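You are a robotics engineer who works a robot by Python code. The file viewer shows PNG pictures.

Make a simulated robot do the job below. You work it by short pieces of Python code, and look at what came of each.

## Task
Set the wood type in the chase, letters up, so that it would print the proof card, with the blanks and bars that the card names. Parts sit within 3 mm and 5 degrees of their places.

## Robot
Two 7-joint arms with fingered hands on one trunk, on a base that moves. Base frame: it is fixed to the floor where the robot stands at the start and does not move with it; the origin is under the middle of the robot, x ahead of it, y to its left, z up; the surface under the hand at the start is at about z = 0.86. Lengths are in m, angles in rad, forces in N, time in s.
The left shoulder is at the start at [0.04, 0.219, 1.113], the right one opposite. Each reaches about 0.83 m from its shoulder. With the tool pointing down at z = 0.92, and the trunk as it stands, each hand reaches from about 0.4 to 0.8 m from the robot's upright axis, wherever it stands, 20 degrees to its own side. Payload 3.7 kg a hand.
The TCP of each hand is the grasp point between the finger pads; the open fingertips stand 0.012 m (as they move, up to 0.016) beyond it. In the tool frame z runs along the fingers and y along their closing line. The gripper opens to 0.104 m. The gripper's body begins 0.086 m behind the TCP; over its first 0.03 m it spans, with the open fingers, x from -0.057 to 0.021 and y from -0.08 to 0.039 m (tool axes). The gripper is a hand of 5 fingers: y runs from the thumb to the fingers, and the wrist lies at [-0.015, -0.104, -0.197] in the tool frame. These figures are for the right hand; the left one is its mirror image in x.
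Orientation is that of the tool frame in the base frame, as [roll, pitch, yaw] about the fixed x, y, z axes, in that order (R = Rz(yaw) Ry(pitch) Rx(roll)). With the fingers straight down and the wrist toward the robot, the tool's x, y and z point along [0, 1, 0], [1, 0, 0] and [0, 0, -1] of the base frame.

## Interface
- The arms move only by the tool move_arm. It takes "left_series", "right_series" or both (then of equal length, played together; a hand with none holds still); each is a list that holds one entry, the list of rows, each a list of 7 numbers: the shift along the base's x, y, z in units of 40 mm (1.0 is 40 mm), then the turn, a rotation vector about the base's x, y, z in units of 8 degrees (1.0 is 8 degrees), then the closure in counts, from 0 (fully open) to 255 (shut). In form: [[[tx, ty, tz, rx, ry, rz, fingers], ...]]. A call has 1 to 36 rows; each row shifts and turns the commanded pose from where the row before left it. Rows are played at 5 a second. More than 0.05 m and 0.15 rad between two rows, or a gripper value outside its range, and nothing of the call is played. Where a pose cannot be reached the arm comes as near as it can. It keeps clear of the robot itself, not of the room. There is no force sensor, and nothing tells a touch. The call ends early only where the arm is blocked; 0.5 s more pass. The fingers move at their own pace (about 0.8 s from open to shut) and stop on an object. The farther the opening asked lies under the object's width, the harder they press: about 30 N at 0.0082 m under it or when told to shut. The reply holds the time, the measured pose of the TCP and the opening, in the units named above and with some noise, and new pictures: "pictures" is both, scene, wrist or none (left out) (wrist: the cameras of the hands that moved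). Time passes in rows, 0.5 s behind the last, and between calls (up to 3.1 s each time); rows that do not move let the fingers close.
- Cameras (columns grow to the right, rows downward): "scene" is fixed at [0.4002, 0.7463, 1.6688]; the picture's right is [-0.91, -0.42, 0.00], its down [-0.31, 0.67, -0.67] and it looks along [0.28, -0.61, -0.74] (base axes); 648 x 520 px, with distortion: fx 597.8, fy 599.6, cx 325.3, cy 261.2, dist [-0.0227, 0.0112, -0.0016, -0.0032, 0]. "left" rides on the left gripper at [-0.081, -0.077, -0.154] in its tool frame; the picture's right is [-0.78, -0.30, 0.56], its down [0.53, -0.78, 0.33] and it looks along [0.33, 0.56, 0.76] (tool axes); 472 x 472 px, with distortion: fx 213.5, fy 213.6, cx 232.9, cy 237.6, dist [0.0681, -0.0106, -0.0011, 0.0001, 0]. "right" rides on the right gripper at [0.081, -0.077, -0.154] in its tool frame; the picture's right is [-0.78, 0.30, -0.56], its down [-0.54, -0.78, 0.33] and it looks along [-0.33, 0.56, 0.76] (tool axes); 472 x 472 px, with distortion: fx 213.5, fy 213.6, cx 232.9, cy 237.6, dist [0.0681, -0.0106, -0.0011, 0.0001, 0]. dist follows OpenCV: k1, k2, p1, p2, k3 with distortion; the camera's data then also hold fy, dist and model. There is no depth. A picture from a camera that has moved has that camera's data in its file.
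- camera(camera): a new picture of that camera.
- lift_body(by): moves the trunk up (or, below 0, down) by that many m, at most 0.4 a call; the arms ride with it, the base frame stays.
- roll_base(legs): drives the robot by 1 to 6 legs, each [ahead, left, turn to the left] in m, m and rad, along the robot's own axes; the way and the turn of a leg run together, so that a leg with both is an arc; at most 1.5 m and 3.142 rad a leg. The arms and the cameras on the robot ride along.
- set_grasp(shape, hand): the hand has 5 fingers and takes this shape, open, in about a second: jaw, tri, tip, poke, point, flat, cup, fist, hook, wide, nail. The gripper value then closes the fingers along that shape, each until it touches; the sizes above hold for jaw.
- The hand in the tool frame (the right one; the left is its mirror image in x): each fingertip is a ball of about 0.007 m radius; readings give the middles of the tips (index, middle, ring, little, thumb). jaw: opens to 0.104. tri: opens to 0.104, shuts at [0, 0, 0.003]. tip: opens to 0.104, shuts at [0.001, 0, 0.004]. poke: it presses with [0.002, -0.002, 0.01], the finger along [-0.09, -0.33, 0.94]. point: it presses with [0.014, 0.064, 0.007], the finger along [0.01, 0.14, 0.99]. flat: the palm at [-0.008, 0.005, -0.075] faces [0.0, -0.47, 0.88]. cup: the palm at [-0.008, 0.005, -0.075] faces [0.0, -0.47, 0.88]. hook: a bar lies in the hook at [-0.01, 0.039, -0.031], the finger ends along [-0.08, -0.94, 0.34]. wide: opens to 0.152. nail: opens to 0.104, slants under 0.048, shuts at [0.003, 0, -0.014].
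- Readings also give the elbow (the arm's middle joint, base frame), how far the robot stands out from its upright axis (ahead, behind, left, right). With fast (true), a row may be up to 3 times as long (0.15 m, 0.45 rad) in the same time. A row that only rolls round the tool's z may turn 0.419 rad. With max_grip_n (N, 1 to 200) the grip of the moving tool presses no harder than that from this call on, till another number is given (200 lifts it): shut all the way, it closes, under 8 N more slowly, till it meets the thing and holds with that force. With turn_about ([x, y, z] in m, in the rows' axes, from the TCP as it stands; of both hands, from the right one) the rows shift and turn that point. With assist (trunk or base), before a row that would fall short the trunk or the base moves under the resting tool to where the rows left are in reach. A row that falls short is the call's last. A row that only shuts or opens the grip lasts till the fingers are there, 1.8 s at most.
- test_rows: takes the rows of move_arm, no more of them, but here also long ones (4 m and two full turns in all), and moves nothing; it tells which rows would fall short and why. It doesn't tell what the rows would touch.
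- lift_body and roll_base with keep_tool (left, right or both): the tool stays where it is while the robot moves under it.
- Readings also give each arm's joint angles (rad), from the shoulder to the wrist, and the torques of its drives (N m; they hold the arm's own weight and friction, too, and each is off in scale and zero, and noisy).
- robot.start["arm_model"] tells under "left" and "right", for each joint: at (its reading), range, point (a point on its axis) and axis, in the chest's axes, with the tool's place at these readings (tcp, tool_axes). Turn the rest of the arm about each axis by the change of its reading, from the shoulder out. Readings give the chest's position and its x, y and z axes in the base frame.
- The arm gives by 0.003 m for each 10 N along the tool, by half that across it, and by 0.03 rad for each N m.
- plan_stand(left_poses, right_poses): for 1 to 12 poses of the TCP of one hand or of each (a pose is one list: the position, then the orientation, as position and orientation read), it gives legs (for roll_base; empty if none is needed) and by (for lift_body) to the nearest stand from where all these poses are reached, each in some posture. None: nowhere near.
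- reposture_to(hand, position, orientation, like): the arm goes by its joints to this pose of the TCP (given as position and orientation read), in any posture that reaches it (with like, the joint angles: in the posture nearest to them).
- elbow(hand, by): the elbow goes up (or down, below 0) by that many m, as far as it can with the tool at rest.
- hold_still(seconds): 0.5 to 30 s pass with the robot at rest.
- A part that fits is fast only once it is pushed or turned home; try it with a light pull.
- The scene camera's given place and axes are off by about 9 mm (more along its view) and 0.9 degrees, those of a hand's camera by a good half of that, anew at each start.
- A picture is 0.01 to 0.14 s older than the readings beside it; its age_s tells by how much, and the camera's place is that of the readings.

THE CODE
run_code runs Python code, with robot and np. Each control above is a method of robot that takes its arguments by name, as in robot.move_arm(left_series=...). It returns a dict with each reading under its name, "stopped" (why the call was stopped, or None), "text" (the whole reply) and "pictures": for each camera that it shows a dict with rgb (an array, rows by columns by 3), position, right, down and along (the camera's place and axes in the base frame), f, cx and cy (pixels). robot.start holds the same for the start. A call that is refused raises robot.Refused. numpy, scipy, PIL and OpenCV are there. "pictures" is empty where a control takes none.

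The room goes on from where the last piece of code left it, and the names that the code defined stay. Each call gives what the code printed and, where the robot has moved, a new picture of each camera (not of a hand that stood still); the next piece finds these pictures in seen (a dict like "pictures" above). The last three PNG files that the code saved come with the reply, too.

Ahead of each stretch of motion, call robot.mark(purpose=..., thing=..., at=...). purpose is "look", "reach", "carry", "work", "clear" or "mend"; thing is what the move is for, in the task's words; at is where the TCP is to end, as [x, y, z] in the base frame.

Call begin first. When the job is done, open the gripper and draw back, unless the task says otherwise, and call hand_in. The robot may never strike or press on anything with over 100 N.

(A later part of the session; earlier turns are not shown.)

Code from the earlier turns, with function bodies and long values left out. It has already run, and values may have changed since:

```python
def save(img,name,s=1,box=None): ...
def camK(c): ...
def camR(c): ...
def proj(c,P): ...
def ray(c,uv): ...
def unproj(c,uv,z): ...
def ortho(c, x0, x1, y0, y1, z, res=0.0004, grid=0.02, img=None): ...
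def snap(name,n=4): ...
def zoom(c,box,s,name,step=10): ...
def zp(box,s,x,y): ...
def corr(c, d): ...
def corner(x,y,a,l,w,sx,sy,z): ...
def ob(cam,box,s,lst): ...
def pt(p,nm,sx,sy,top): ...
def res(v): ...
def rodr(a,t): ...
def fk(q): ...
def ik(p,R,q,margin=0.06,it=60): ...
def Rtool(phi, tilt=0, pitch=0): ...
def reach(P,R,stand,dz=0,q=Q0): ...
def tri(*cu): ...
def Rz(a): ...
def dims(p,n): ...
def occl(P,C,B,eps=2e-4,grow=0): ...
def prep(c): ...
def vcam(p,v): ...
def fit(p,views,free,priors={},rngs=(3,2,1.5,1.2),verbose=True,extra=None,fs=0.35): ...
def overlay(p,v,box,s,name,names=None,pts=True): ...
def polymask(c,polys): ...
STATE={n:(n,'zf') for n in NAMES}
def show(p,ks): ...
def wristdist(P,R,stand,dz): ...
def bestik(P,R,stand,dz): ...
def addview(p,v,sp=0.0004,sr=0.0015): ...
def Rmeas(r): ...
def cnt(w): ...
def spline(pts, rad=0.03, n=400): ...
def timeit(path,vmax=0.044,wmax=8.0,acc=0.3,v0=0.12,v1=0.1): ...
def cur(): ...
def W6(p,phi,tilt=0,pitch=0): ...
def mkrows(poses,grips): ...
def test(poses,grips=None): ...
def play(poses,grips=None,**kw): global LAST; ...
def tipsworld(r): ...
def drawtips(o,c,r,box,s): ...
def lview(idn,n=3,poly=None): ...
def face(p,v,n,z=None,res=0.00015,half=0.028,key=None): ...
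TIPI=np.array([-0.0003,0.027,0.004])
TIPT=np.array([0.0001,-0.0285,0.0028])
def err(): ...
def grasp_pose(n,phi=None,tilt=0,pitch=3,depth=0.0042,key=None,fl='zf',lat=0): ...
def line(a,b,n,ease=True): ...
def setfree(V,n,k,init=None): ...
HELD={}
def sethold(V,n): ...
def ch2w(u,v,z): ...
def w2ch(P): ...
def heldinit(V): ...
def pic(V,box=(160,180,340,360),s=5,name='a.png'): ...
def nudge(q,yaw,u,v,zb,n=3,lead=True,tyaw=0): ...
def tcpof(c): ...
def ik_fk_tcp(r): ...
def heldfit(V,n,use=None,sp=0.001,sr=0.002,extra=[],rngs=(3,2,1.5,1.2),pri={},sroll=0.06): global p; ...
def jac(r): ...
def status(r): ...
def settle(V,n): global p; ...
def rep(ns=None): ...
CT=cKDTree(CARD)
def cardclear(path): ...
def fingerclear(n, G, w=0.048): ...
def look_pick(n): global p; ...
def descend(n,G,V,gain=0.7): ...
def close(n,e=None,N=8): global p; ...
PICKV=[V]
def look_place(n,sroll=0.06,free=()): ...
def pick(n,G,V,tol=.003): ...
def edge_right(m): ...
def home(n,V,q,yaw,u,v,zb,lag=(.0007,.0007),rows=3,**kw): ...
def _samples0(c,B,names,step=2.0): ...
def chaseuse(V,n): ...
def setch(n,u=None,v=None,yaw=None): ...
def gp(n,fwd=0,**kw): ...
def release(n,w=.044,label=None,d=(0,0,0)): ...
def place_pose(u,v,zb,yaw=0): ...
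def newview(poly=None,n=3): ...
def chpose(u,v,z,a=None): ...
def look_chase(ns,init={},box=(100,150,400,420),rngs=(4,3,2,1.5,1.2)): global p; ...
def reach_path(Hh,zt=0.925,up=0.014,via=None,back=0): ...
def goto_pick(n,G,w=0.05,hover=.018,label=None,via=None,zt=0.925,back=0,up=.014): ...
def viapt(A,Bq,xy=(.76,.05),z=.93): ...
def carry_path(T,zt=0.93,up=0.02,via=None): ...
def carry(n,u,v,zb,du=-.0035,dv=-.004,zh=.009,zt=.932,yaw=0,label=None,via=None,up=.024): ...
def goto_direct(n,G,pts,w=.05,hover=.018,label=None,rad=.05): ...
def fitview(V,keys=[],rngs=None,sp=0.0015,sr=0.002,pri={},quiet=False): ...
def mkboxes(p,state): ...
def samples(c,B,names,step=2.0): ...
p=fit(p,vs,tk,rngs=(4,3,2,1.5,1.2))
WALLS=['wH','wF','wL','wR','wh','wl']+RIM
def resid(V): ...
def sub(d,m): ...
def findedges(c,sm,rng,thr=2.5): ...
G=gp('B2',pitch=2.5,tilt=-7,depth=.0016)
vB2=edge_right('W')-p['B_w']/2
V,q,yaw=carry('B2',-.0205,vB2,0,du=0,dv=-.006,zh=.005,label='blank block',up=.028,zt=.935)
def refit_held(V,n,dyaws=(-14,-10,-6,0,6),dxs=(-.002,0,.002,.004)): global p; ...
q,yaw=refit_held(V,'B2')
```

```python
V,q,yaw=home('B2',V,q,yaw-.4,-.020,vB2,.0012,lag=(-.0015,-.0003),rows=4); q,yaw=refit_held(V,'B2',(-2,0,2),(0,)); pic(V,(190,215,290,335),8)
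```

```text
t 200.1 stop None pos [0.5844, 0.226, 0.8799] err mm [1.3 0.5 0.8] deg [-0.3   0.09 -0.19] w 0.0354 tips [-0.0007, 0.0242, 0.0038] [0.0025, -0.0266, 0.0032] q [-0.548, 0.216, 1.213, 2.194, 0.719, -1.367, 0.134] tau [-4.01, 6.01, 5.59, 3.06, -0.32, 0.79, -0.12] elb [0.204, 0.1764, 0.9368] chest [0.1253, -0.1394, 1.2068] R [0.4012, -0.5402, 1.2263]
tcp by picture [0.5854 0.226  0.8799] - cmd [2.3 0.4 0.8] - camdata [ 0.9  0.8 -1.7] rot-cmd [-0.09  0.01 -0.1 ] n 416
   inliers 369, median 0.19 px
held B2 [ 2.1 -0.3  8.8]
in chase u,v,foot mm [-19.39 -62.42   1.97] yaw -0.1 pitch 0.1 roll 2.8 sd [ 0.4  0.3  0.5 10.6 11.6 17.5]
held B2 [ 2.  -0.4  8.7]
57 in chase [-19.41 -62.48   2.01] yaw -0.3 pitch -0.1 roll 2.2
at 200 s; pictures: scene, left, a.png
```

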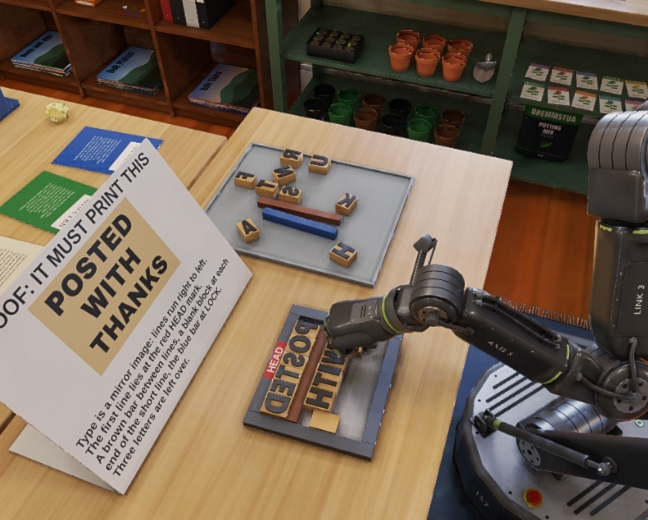

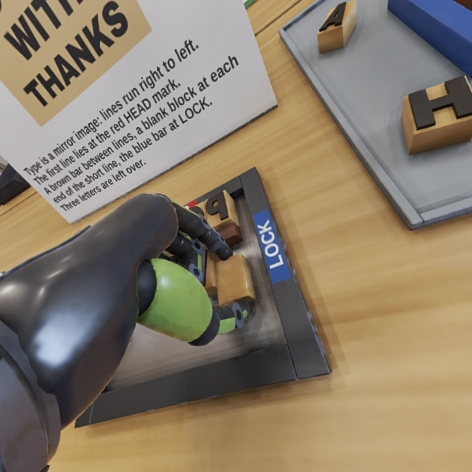

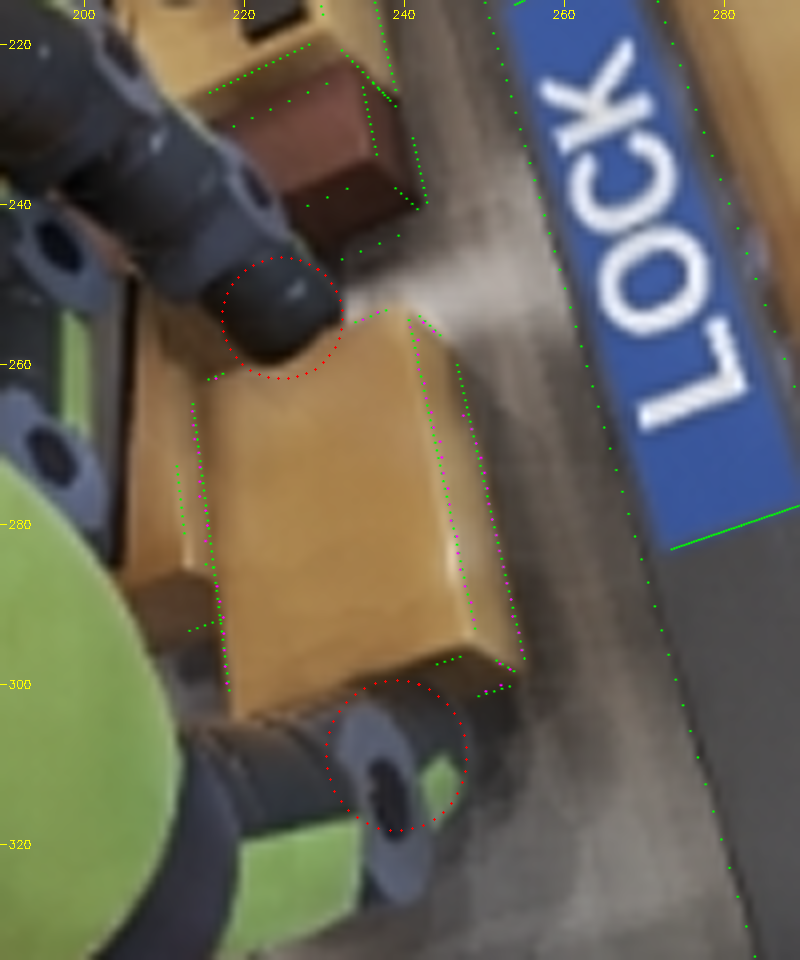

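```python
import inspect
V=release('B2',w=.044,label='blank block',d=(0,.0006,-.0012)); rep(); print(cur(), w2ch(V['tcp'])*1000)
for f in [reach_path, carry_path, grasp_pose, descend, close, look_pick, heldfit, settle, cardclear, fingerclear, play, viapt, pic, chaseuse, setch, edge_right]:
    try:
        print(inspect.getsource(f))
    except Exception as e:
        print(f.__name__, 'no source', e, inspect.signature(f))
```

```text
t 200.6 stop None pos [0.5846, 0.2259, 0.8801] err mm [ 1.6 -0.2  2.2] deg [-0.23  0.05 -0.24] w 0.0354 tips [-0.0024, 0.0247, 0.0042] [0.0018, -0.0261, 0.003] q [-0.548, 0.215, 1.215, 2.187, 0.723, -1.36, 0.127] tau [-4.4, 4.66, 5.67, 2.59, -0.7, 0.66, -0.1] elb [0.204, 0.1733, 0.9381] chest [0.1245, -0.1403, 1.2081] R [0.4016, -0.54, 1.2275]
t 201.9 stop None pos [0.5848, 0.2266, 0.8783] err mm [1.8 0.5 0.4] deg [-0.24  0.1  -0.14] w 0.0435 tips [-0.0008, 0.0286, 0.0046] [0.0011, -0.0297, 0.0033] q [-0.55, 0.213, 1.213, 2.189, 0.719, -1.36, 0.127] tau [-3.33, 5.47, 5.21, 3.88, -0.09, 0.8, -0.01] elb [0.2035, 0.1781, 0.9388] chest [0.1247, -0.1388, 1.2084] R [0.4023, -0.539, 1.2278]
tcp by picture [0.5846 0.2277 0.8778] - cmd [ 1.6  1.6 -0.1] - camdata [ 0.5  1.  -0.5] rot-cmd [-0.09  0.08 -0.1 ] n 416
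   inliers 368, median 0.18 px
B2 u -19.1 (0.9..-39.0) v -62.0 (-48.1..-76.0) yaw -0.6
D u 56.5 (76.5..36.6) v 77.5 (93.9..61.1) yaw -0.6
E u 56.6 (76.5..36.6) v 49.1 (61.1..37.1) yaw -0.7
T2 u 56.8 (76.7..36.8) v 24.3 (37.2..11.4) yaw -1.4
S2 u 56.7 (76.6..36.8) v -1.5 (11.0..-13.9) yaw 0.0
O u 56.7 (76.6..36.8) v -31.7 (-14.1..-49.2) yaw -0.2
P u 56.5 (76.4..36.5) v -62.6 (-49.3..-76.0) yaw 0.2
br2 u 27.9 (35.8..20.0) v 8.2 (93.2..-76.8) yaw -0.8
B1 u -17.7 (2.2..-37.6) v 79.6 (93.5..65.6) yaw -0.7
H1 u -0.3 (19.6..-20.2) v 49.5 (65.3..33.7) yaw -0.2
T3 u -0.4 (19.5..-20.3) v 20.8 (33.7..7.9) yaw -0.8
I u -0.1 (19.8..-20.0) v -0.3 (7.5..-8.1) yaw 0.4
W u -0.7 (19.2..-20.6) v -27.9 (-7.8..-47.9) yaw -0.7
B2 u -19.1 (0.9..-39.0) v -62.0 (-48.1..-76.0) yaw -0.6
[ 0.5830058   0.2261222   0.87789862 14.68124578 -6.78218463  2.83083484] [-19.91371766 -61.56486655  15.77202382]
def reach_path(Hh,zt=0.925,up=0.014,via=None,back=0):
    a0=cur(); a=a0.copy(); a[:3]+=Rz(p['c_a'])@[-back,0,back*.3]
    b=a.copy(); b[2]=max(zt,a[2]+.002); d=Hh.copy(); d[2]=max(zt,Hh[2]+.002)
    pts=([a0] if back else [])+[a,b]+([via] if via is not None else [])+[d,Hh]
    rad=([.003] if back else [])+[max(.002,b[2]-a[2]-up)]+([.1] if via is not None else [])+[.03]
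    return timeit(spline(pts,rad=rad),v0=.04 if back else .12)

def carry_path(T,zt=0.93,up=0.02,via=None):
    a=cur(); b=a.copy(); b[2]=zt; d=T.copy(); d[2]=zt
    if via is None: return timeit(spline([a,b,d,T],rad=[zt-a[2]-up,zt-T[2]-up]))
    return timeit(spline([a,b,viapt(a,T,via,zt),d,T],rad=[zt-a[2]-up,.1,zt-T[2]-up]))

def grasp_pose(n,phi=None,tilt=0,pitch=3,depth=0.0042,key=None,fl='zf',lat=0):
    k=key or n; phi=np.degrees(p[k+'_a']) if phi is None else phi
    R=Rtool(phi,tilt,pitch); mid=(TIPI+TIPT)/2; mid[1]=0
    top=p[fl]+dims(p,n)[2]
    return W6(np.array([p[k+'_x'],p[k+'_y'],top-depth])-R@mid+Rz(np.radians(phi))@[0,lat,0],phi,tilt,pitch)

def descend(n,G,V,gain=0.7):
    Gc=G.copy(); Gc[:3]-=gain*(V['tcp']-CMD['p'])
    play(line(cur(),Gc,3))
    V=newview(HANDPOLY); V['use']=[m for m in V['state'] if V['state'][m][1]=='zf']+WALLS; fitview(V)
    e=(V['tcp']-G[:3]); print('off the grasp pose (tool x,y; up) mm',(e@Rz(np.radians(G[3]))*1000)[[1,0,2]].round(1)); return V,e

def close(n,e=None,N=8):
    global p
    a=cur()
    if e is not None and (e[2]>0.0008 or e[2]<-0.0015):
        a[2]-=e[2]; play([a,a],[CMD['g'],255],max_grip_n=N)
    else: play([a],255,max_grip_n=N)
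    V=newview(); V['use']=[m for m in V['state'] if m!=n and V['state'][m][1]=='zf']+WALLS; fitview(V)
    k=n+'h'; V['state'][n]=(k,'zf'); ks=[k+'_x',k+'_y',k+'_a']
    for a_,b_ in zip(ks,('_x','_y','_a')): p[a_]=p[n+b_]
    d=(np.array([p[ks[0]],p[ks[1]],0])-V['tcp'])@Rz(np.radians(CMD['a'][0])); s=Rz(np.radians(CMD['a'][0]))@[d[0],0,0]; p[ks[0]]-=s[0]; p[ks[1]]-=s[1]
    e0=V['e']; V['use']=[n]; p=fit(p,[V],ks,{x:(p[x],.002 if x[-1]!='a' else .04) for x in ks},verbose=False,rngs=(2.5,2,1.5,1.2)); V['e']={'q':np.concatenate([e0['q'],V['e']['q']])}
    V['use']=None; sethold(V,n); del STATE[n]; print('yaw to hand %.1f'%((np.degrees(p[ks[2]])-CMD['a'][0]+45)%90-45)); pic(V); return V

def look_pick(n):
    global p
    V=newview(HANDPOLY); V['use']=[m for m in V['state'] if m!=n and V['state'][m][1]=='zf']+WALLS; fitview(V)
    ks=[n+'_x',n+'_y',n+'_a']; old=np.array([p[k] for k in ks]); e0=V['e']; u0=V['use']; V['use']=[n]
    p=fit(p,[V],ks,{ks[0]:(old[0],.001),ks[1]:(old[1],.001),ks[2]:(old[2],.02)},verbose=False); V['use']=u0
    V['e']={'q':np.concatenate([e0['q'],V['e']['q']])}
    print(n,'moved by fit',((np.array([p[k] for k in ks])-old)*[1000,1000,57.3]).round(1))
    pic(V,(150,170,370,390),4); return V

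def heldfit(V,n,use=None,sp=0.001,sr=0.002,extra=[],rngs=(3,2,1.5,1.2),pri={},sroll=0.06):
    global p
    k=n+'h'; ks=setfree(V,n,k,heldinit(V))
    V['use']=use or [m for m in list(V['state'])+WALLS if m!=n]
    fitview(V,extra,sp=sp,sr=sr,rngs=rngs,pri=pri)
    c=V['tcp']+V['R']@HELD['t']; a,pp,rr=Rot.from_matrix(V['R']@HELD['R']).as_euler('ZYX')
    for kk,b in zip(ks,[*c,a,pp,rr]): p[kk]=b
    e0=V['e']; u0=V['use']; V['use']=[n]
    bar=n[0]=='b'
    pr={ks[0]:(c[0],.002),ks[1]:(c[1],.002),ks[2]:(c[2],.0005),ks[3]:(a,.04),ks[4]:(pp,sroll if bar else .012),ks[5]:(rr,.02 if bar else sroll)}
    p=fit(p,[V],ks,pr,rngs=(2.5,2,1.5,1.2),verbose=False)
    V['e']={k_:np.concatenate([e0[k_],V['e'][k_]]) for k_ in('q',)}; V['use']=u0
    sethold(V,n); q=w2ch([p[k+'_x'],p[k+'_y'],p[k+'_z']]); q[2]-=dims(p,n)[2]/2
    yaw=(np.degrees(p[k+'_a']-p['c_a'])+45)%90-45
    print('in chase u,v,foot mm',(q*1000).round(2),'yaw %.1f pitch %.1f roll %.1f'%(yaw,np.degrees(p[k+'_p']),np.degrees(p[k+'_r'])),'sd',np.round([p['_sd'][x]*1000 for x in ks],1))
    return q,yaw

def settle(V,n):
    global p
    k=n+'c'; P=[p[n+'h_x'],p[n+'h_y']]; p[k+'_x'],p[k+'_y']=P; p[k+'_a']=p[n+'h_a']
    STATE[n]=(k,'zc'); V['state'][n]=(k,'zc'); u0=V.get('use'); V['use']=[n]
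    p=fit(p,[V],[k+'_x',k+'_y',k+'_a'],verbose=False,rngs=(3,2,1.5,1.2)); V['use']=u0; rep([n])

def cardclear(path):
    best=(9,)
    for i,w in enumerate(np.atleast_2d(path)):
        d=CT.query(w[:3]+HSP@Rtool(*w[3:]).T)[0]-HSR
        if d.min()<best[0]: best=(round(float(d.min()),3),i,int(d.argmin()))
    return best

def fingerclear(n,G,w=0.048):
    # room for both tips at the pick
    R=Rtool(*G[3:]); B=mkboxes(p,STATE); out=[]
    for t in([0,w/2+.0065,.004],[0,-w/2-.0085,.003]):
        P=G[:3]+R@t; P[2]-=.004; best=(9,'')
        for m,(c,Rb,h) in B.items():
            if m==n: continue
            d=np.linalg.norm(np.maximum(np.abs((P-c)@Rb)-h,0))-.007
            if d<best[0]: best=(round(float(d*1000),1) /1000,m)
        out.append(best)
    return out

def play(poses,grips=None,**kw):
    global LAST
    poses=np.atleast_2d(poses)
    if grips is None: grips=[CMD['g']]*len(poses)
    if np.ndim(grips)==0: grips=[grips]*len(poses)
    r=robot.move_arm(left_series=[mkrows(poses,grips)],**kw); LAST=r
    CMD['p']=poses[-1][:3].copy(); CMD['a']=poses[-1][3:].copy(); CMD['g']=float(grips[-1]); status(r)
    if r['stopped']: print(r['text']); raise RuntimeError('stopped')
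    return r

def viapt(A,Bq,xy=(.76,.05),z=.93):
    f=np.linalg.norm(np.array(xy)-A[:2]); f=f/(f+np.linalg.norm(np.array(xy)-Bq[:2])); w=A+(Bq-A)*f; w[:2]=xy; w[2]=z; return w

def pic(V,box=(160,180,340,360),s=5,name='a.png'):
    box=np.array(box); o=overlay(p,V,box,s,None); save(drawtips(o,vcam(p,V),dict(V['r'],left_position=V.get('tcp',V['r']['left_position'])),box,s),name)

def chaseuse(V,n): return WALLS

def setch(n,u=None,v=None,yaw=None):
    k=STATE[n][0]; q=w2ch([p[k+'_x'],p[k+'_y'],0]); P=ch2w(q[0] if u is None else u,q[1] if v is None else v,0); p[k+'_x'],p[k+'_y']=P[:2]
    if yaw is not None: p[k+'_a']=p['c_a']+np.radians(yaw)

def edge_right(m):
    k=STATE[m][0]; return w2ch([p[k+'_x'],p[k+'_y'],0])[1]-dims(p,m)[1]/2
at 202 s; pictures: scene, left, a.png
```

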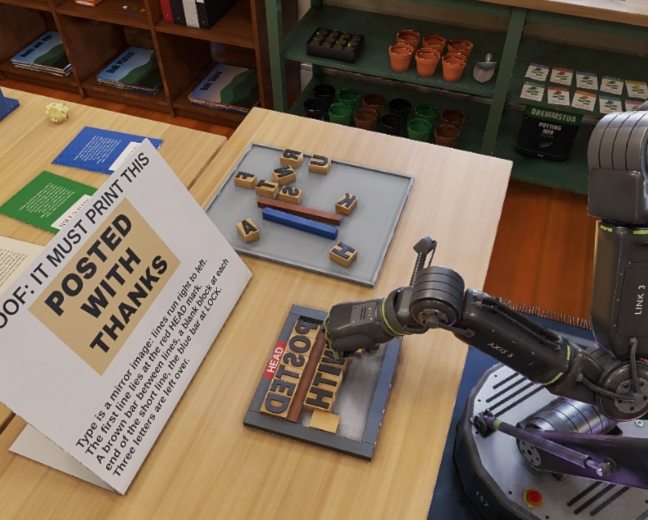

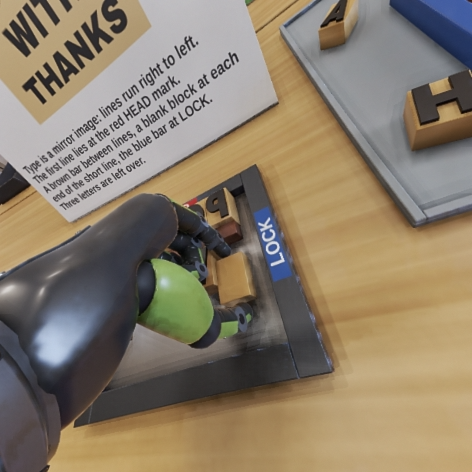

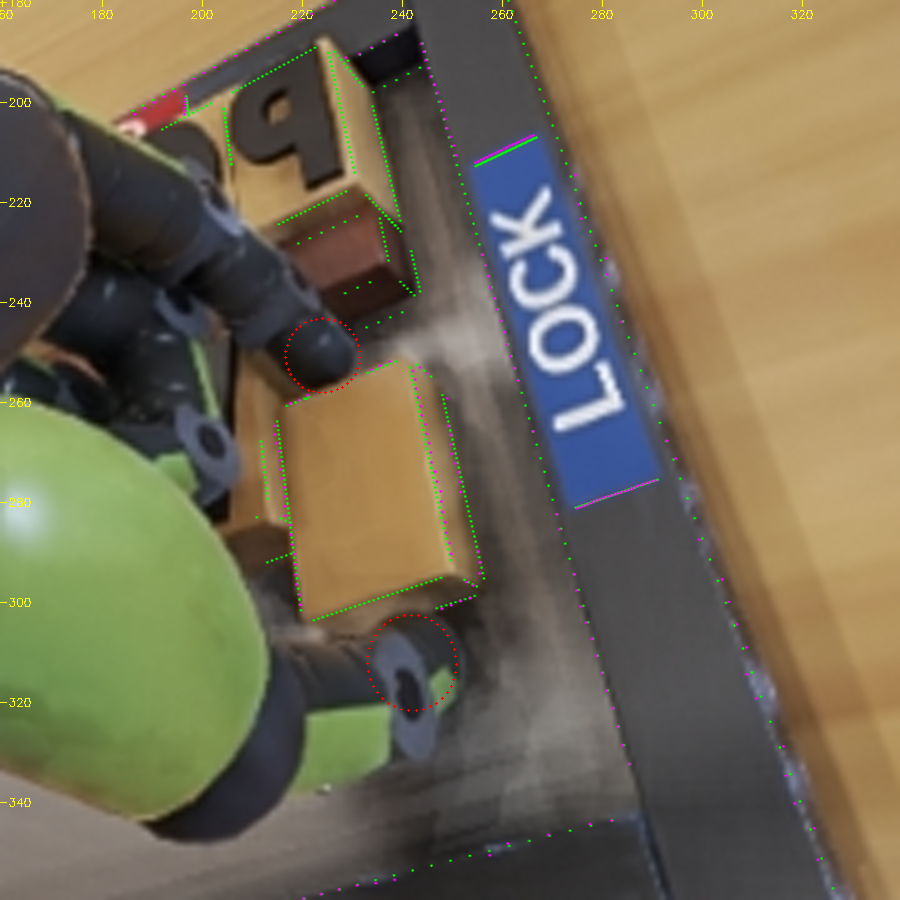

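```python
for n in STATE:
    if STATE[n][1]=='zf': print(n, round(p[n+'_x'],4), round(p[n+'_y'],4), round(np.degrees(p[n+'_a']),1), np.round(np.array(dims(p,n))*1000,1))
print('zf',p['zf'],'zc',p['zc'])
from PIL import Image, ImageDraw
def plan(extra=[],name='plan.png',c=(0.79,-0.02),s=3000):
    im=Image.new('RGB',(900,900),'white'); d=ImageDraw.Draw(im)
    T=lambda P:(450-(P[1]-c[1])*s,450-(P[0]-c[0])*s)
    for m,(cc,Rb,h) in mkboxes(p,STATE).items():
        pts=[T(cc+Rb@(h*[a,b,0])) for a,b in((1,1),(1,-1),(-1,-1),(-1,1))]; d.polygon(pts,outline='black'); d.text(T(cc),m,fill='red')
    for P,r in extra:
        x,y=T(P); d.ellipse([x-r*s,y-r*s,x+r*s,y+r*s],outline='blue')
    im.save(name)
yaw=np.degrees(p['br1_a'])
ex=[]
for lat in (0,):
    G=gp('br1',phi=yaw-90,pitch=1.5,lat=lat); print(G, fingerclear('br1',G,.026))
    R=Rtool(*G[3:]); w=.026
    ex+=[(G[:3]+R@[0,w/2+.0065,.004],.009),(G[:3]+R@[0,-w/2-.0085,.003],.009)]
plan(ex)
print(TIPI,TIPT)
```

```text
A 0.861 0.0708 -34.2 [39.8 27.6 20. ]
T1 0.8841 -0.0497 3.0 [39.8 25.8 20. ]
N 0.8712 -0.1008 50.9 [39.8 29.9 20. ]
S1 0.8305 -0.0517 3.3 [39.8 24.9 20. ]
K 0.7191 -0.073 -95.1 [39.8 29.1 20. ]
H2 0.6724 0.0534 -12.0 [39.8 31.6 20. ]
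F 0.9373 -0.0559 4.2 [39.8 23.  20. ]
R 0.8821 -0.1573 5.1 [39.8 30.9 20. ]
U 0.8182 -0.1629 7.3 [39.8 34.2 20. ]
blue 0.7809 0.0128 1.2 [151.2  15.9  18.6]
br1 0.7978 -0.0204 5.5 [170.   15.8  13.9]
zf 0.8651439256352165 zc 0.862
[ 7.97881600e-01 -2.03364630e-02  8.80446472e-01 -8.45215627e+01
  0.00000000e+00  1.50000000e+00] [(0.0032, 'S1'), (-0.0029, 'blue')]
[-0.0003  0.027   0.004 ] [ 0.0001 -0.0285  0.0028]
at 202 s; pictures: plan.png
```

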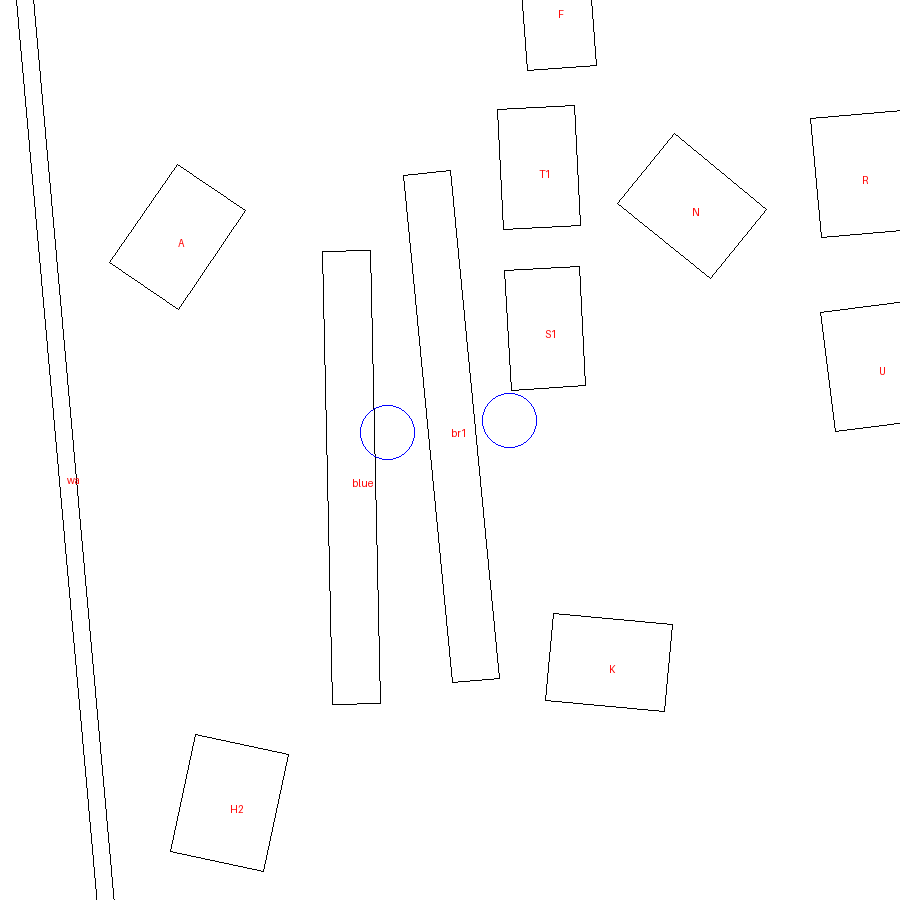

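```python
B=mkboxes(p,STATE)
for m in WALLS:
    if m in B:
        c,Rb,h=B[m]; print(m,(w2ch(c)*1000).round(1),(h*1000).round(1))
def Gbr1(): return gp('br1',fwd=.0022,phi=np.degrees(p['br1_a'])-90,pitch=1.5,lat=-.004)
G=Gbr1(); print(G)
V=goto_pick('br1',G,w=.024,hover=.023,label='brown bar',up=.022,zt=.928)
```

```text
wH [86.6 -0.   6. ] [ 9.8 94.   6. ]
wF [-86.6   0.    6. ] [ 9.8 94.   6. ]
wL [ -0.  103.8   6. ] [96.4  9.8  6. ]
wR [   0.  -103.8    6. ] [96.4  9.8  6. ]
wh [86.6 -0.2 11.9] [ 8.  34.9  0.1]
wl [  -0.  -103.8   11.9] [34.9  8.   0.1]
wa [ 160.1 -206.4    2.5] [185.3   2.9   4.5]
wb [ 147.4 -511.1    2.5] [185.3   2.9   4.5]
wc [ 336.1 -366.3    2.5] [  2.9 155.4   4.5]
wd [ -28.5 -351.2    2.5] [  2.9 155.4   4.5]
[ 7.94109907e-01 -2.29082984e-02  8.80446472e-01 -8.45215627e+01
  0.00000000e+00  1.50000000e+00]
17 card (0.089, 16, 14) every row is in reach
t 206.5 stop None pos [0.7952, -0.0217, 0.9027] err mm [ 1.1  1.2 -0.7] deg [0.37 0.09 0.02] w 0.0249 tips [-0.0005, 0.0188, 0.0046] [-0.0002, -0.0196, 0.0037] q [0.508, 0.932, -0.051, 1.166, 1.44, -1.496, -1.122] tau [8.51, 9.77, 6.36, 2.92, 0.49, 0.3, 0.03] elb [0.5177, 0.1626, 1.0472] chest [0.1261, -0.1392, 1.208] R [0.4019, -0.5391, 1.2228]
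tcp by picture [ 0.7945 -0.0201  0.903 ] - cmd [ 0.4  2.8 -0.4] - camdata [-0.1  0.6  0.1] rot-cmd [0.41 0.09 0.08] n 610
   inliers 562, median 0.19 px
br1 moved by fit [0.1 0.1 0.2]
at 206 s; pictures: scene, right, left, a.png
```

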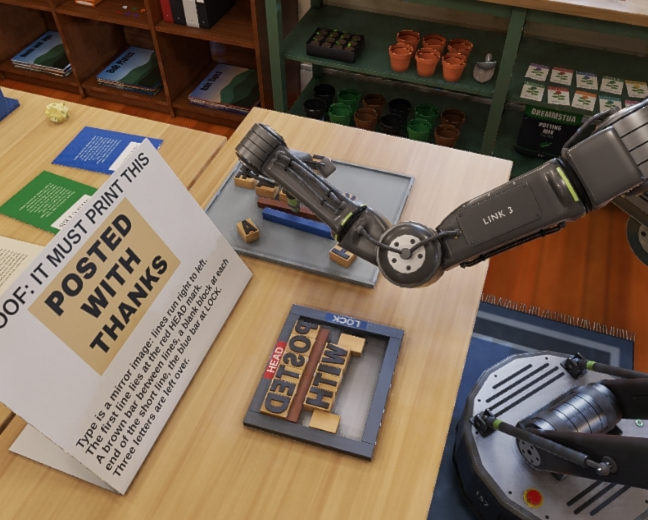

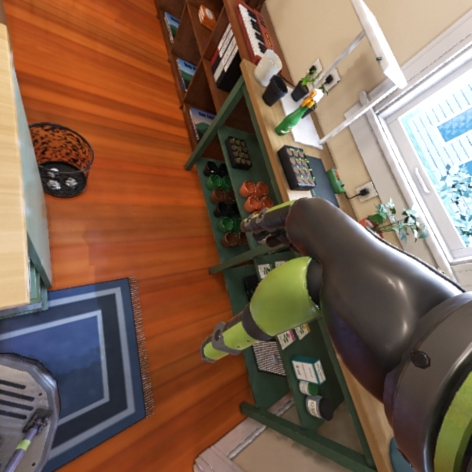

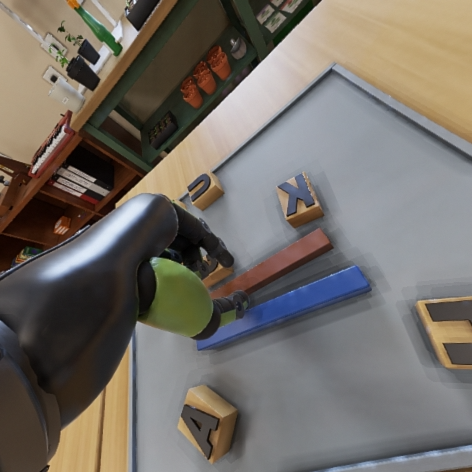

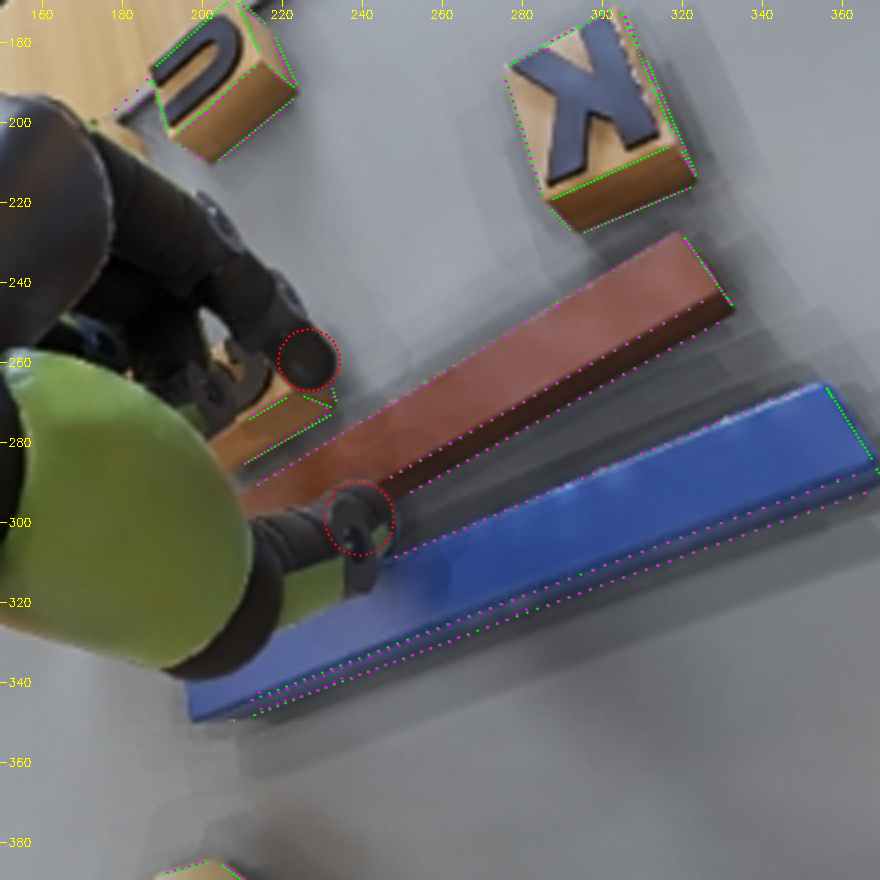

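```python
G=Gbr1()
V,e=descend('br1',G,V,gain=0.95)
pic(V,(150,200,370,390),4,'b.png')
if np.abs(e[:2]).max()<.003 and abs(e[2])<.003:
    V=close('br1',e); PICKV.append(V); print(HELD)
```

```text
t 207.5 stop None pos [0.795, -0.0241, 0.8795] err mm [ 1.2  1.5 -1.3] deg [ 0.37  0.09 -0.19] w 0.0249 tips [-0.0005, 0.0188, 0.0046] [-0.0002, -0.0196, 0.0037] q [0.489, 0.906, -0.056, 1.134, 1.428, -1.459, -1.159] tau [8.99, 8.61, 6.12, 2.95, 0.42, 0.39, -0.06] elb [0.5145, 0.1574, 1.0382] chest [0.1262, -0.1393, 1.208] R [0.402, -0.5392, 1.2228]
tcp by picture [ 0.7942 -0.0226  0.8804] - cmd [ 0.3  3.  -0.4] - camdata [ 0.6 -0.7 -0.2] rot-cmd [ 0.41  0.13 -0.16] n 601
   inliers 514, median 0.24 px
off the grasp pose (tool x,y; up) mm [ 0.  -0.3 -0.1]
t 208.8 stop None pos [0.7951, -0.024, 0.8796] err mm [ 1.3  1.6 -1.2] deg [ 0.37  0.09 -0.19] w 0.0154 tips [-0.001, 0.0113, 0.0048] [0.0, -0.0136, 0.0022] q [0.489, 0.906, -0.056, 1.134, 1.428, -1.459, -1.159] tau [8.32, 9.25, 6.22, 3.28, 0.58, 0.35, 0.06] elb [0.5145, 0.1574, 1.0382] chest [0.1263, -0.1392, 1.208] R [0.4021, -0.5391, 1.2228]
tcp by picture [ 0.7944 -0.0225  0.8803] - cmd [ 0.6  3.1 -0.5] - camdata [ 0.8 -0.7 -0.4] rot-cmd [ 0.39  0.12 -0.21] n 523
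   inliers 384, median 0.29 px
held br1 [ 3.9 -0.1  8.2]
yaw to hand -1.0
{'n': 'br1', 't': array([ 0.00390867, -0.00012148,  0.00823846]), 'R': array([[ 0.99991164,  0.01321958, -0.0013955 ],
       [ 0.01324393, -0.99972826,  0.01918341],
       [-0.00114153, -0.0192002 , -0.99981501]])}
at 209 s; pictures: scene, left, b.png, a.png
```

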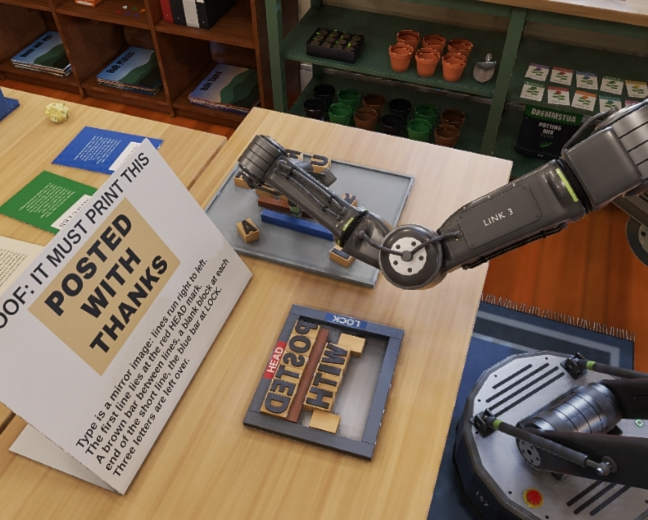

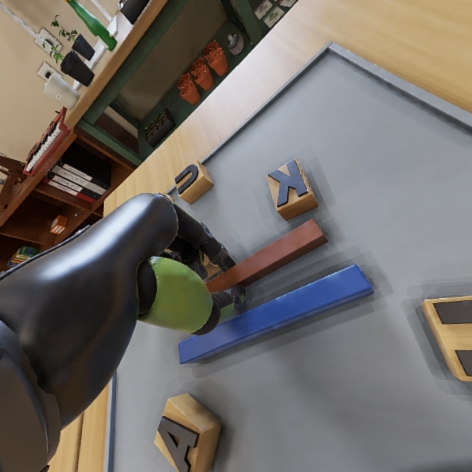

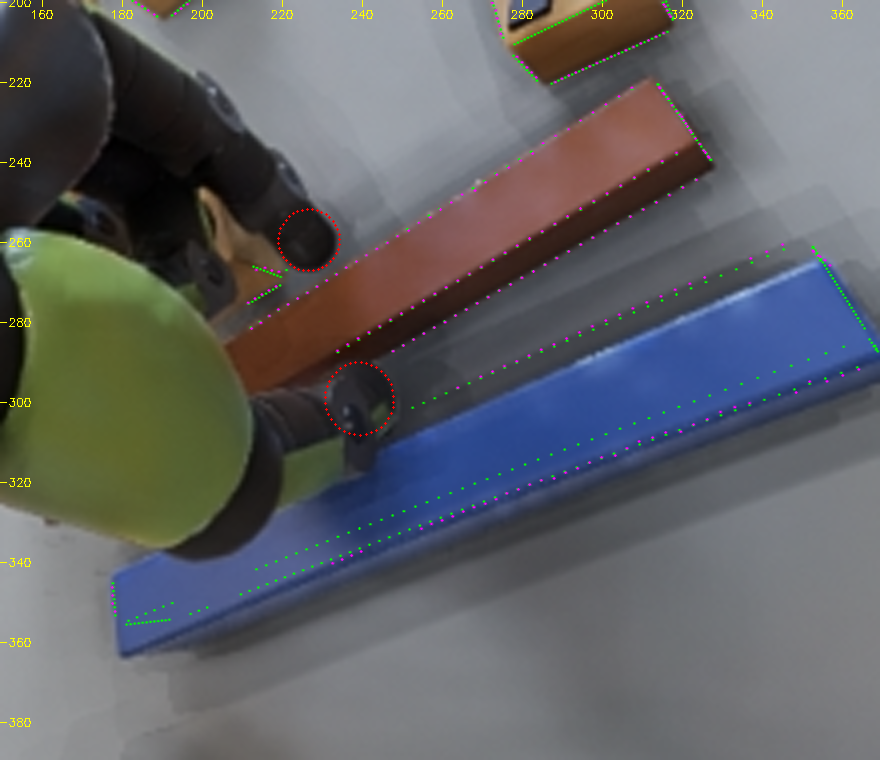

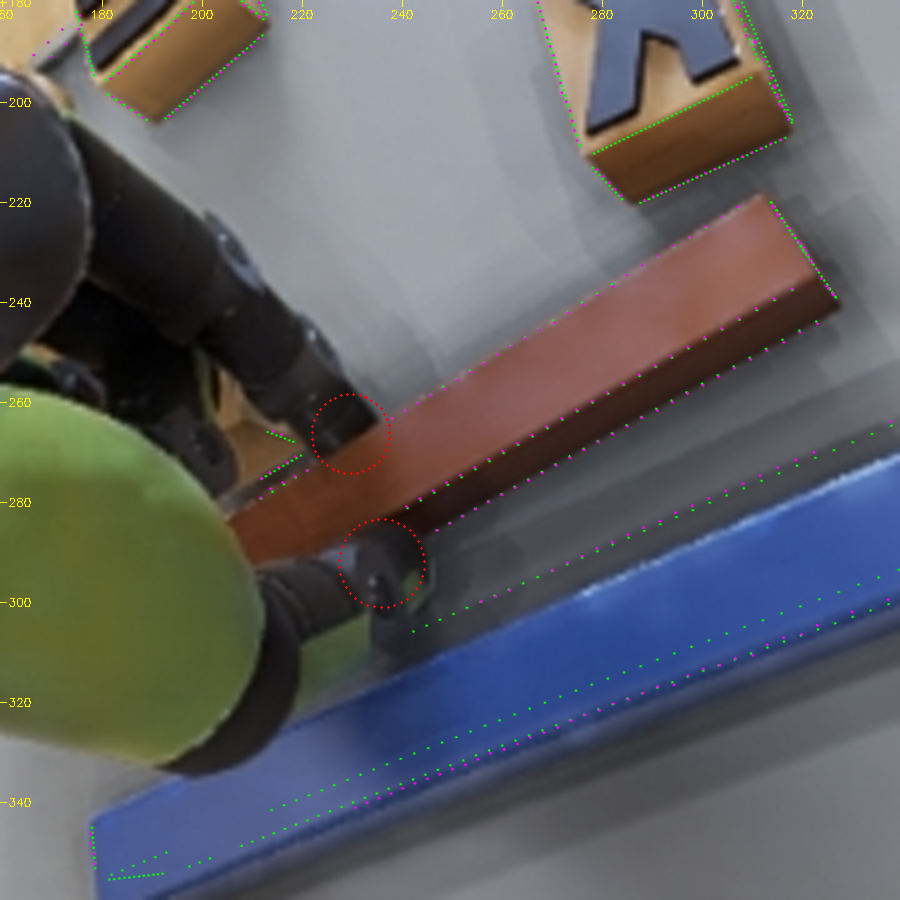

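```python
Vb=V; old=[p['blue_x'],p['blue_y'],p['blue_a']]
p['blue_y']+=.004
u0=Vb['use']; Vb['use']=['blue']
p=fit(p,[Vb],['blue_x','blue_y','blue_a'],{'blue_x':(p['blue_x'],.002),'blue_y':(p['blue_y'],.003),'blue_a':(p['blue_a'],.03)},verbose=False,rngs=(4,3,2,1.5,1.2)); Vb['use']=u0
print((np.array([p['blue_x'],p['blue_y'],p['blue_a']])-old)*[1000,1000,57.3])
pic(Vb,(150,200,400,390),4,'b.png')
th=Vb['tcp']+Vb['R']@[-0.0002, -0.0196, 0.0037]; c,Rb,h=mkboxes(p,STATE)['blue']; print('thumb centre in blue axes',((th-c)@Rb*1000).round(1),h*1000)
T=place_pose(-.0505,.0075,.003,90); print(T, w2ch(T[:3])*1000)
```

```text
[-0.78398693  4.69021001  1.08359098]
thumb centre in blue axes [ 11.4 -21.    1.8] [75.61679465  7.95685305  9.27588163]
[ 0.54577882  0.28836812  0.88019658  8.24013698 -0.07995637  1.09919701] [-50.48505971   3.60269355  18.19657825]
at 209 s; pictures: b.png
```

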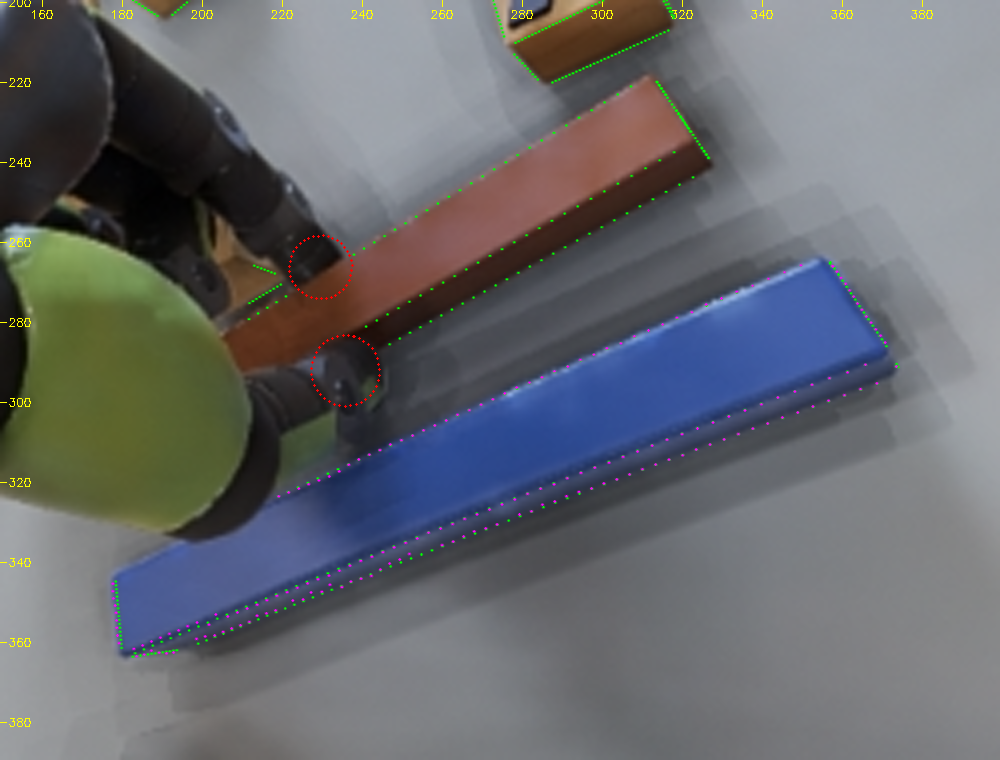

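```python
T=place_pose(-.0505-.002,.0085-.005,.010,90); path=carry_path(T,.935,.026)
dm=9
for w in path:
    R=Rtool(*w[3:]); pts=np.array([w[:3]+R@(HELD['t']+[s,0,0]) for s in np.linspace(-.085,.085,9)]); dm=min(dm,CT.query(pts)[0].min())
print('bar to card',dm)
assert dm>.03
V,q,yaw=carry('br1',-.0505,.0085,.0025,du=-.002,dv=-.005,zh=.010,zt=.935,yaw=90,label='brown bar',up=.026)
pic(V,(100,150,400,420),3,'b.png')
```

```text
bar to card 0.06017489154905103
16 card (0.086, 0, 14) every row is in reach [ 8.2 -0.1  1.1]
t 213.2 stop None pos [0.544, 0.2871, 0.8877] err mm [-0.3  3.   0.5] deg [-0.17  0.13 -0.15] w 0.0124 tips [-0.001, 0.0113, 0.0048] [-0.0006, -0.0137, 0.0028] q [-0.66, 0.222, 1.375, 2.121, 0.885, -1.377, -0.134] tau [-4.76, 4.96, 5.64, 3.09, -0.01, 0.86, -0.05] elb [0.1852, 0.1968, 0.9611] chest [0.1244, -0.1381, 1.2097] R [0.4014, -0.5383, 1.2275]
tcp by picture [0.5449 0.2873 0.8879] - cmd [0.6 3.2 0.7] - camdata [ 1.   0.9 -0.3] rot-cmd [ 0.01  0.1  -0.25] n 424
   inliers 388, median 0.27 px
held br1 [3.1 0.1 8.2]
in chase u,v,foot mm [-51.28   5.76  10.76] yaw 0.7 pitch 0.5 roll 0.6 sd [ 0.3  0.1  0.5  8.5 16.2 11.1]
at 213 s; pictures: scene, right, left, a.png, b.png
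```

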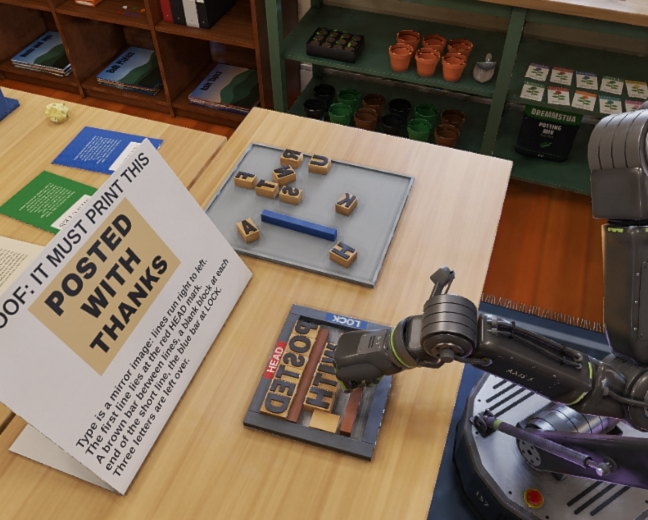

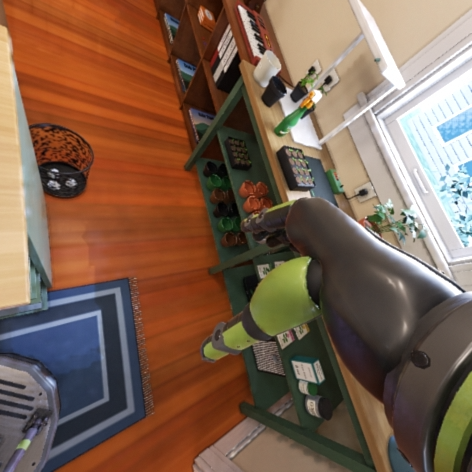

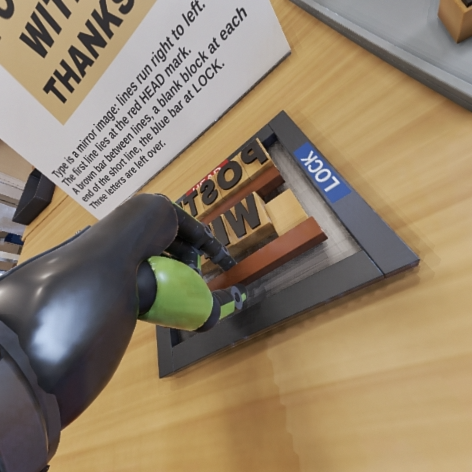

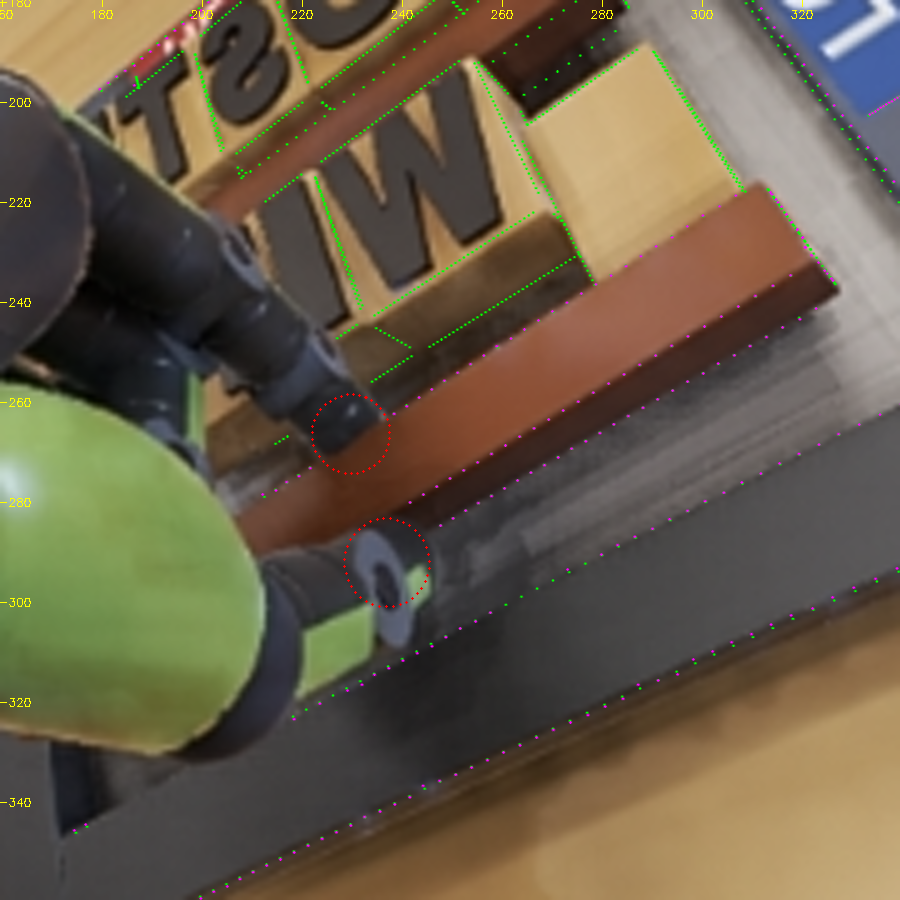

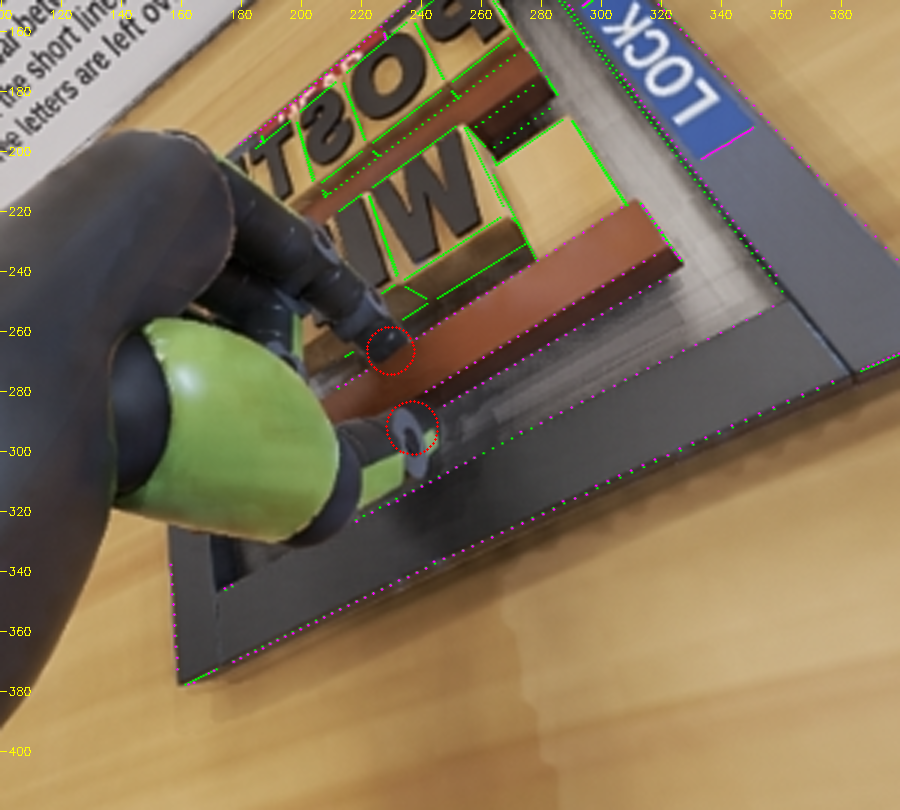

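```python
V,q,yaw=home('br1',V,q,0,-.0508,.0082,.0022,lag=(-.0008,-.0008),rows=3)
pic(V,(100,150,400,420),3,'b.png')
```

```text
t 214.1 stop None pos [0.546, 0.2896, 0.8775] err mm [ 1.6  0.7 -0.7] deg [-0.28  0.11 -0.15] w 0.0124 tips [-0.001, 0.0113, 0.0048] [-0.0006, -0.0137, 0.0028] q [-0.653, 0.215, 1.361, 2.093, 0.878, -1.351, -0.155] tau [-4.76, 5.76, 5.81, 2.98, -0.08, 0.72, -0.02] elb [0.1818, 0.1917, 0.9586] chest [0.1242, -0.1382, 1.2098] R [0.4012, -0.5384, 1.2275]
tcp by picture [0.5463 0.2905 0.8781] - cmd [ 1.9  1.6 -0.2] - camdata [ 1.   0.7 -0.5] rot-cmd [-0.06  0.12 -0.31] n 422
   inliers 379, median 0.23 px
held br1 [ 2.9 -0.   8.1]
in chase u,v,foot mm [-49.65   8.54   0.99] yaw 0.7 pitch 1.1 roll 1.1 sd [ 0.3  0.1  0.5  8.5 17.2 11.5]
at 214 s; pictures: scene, left, a.png, b.png
```

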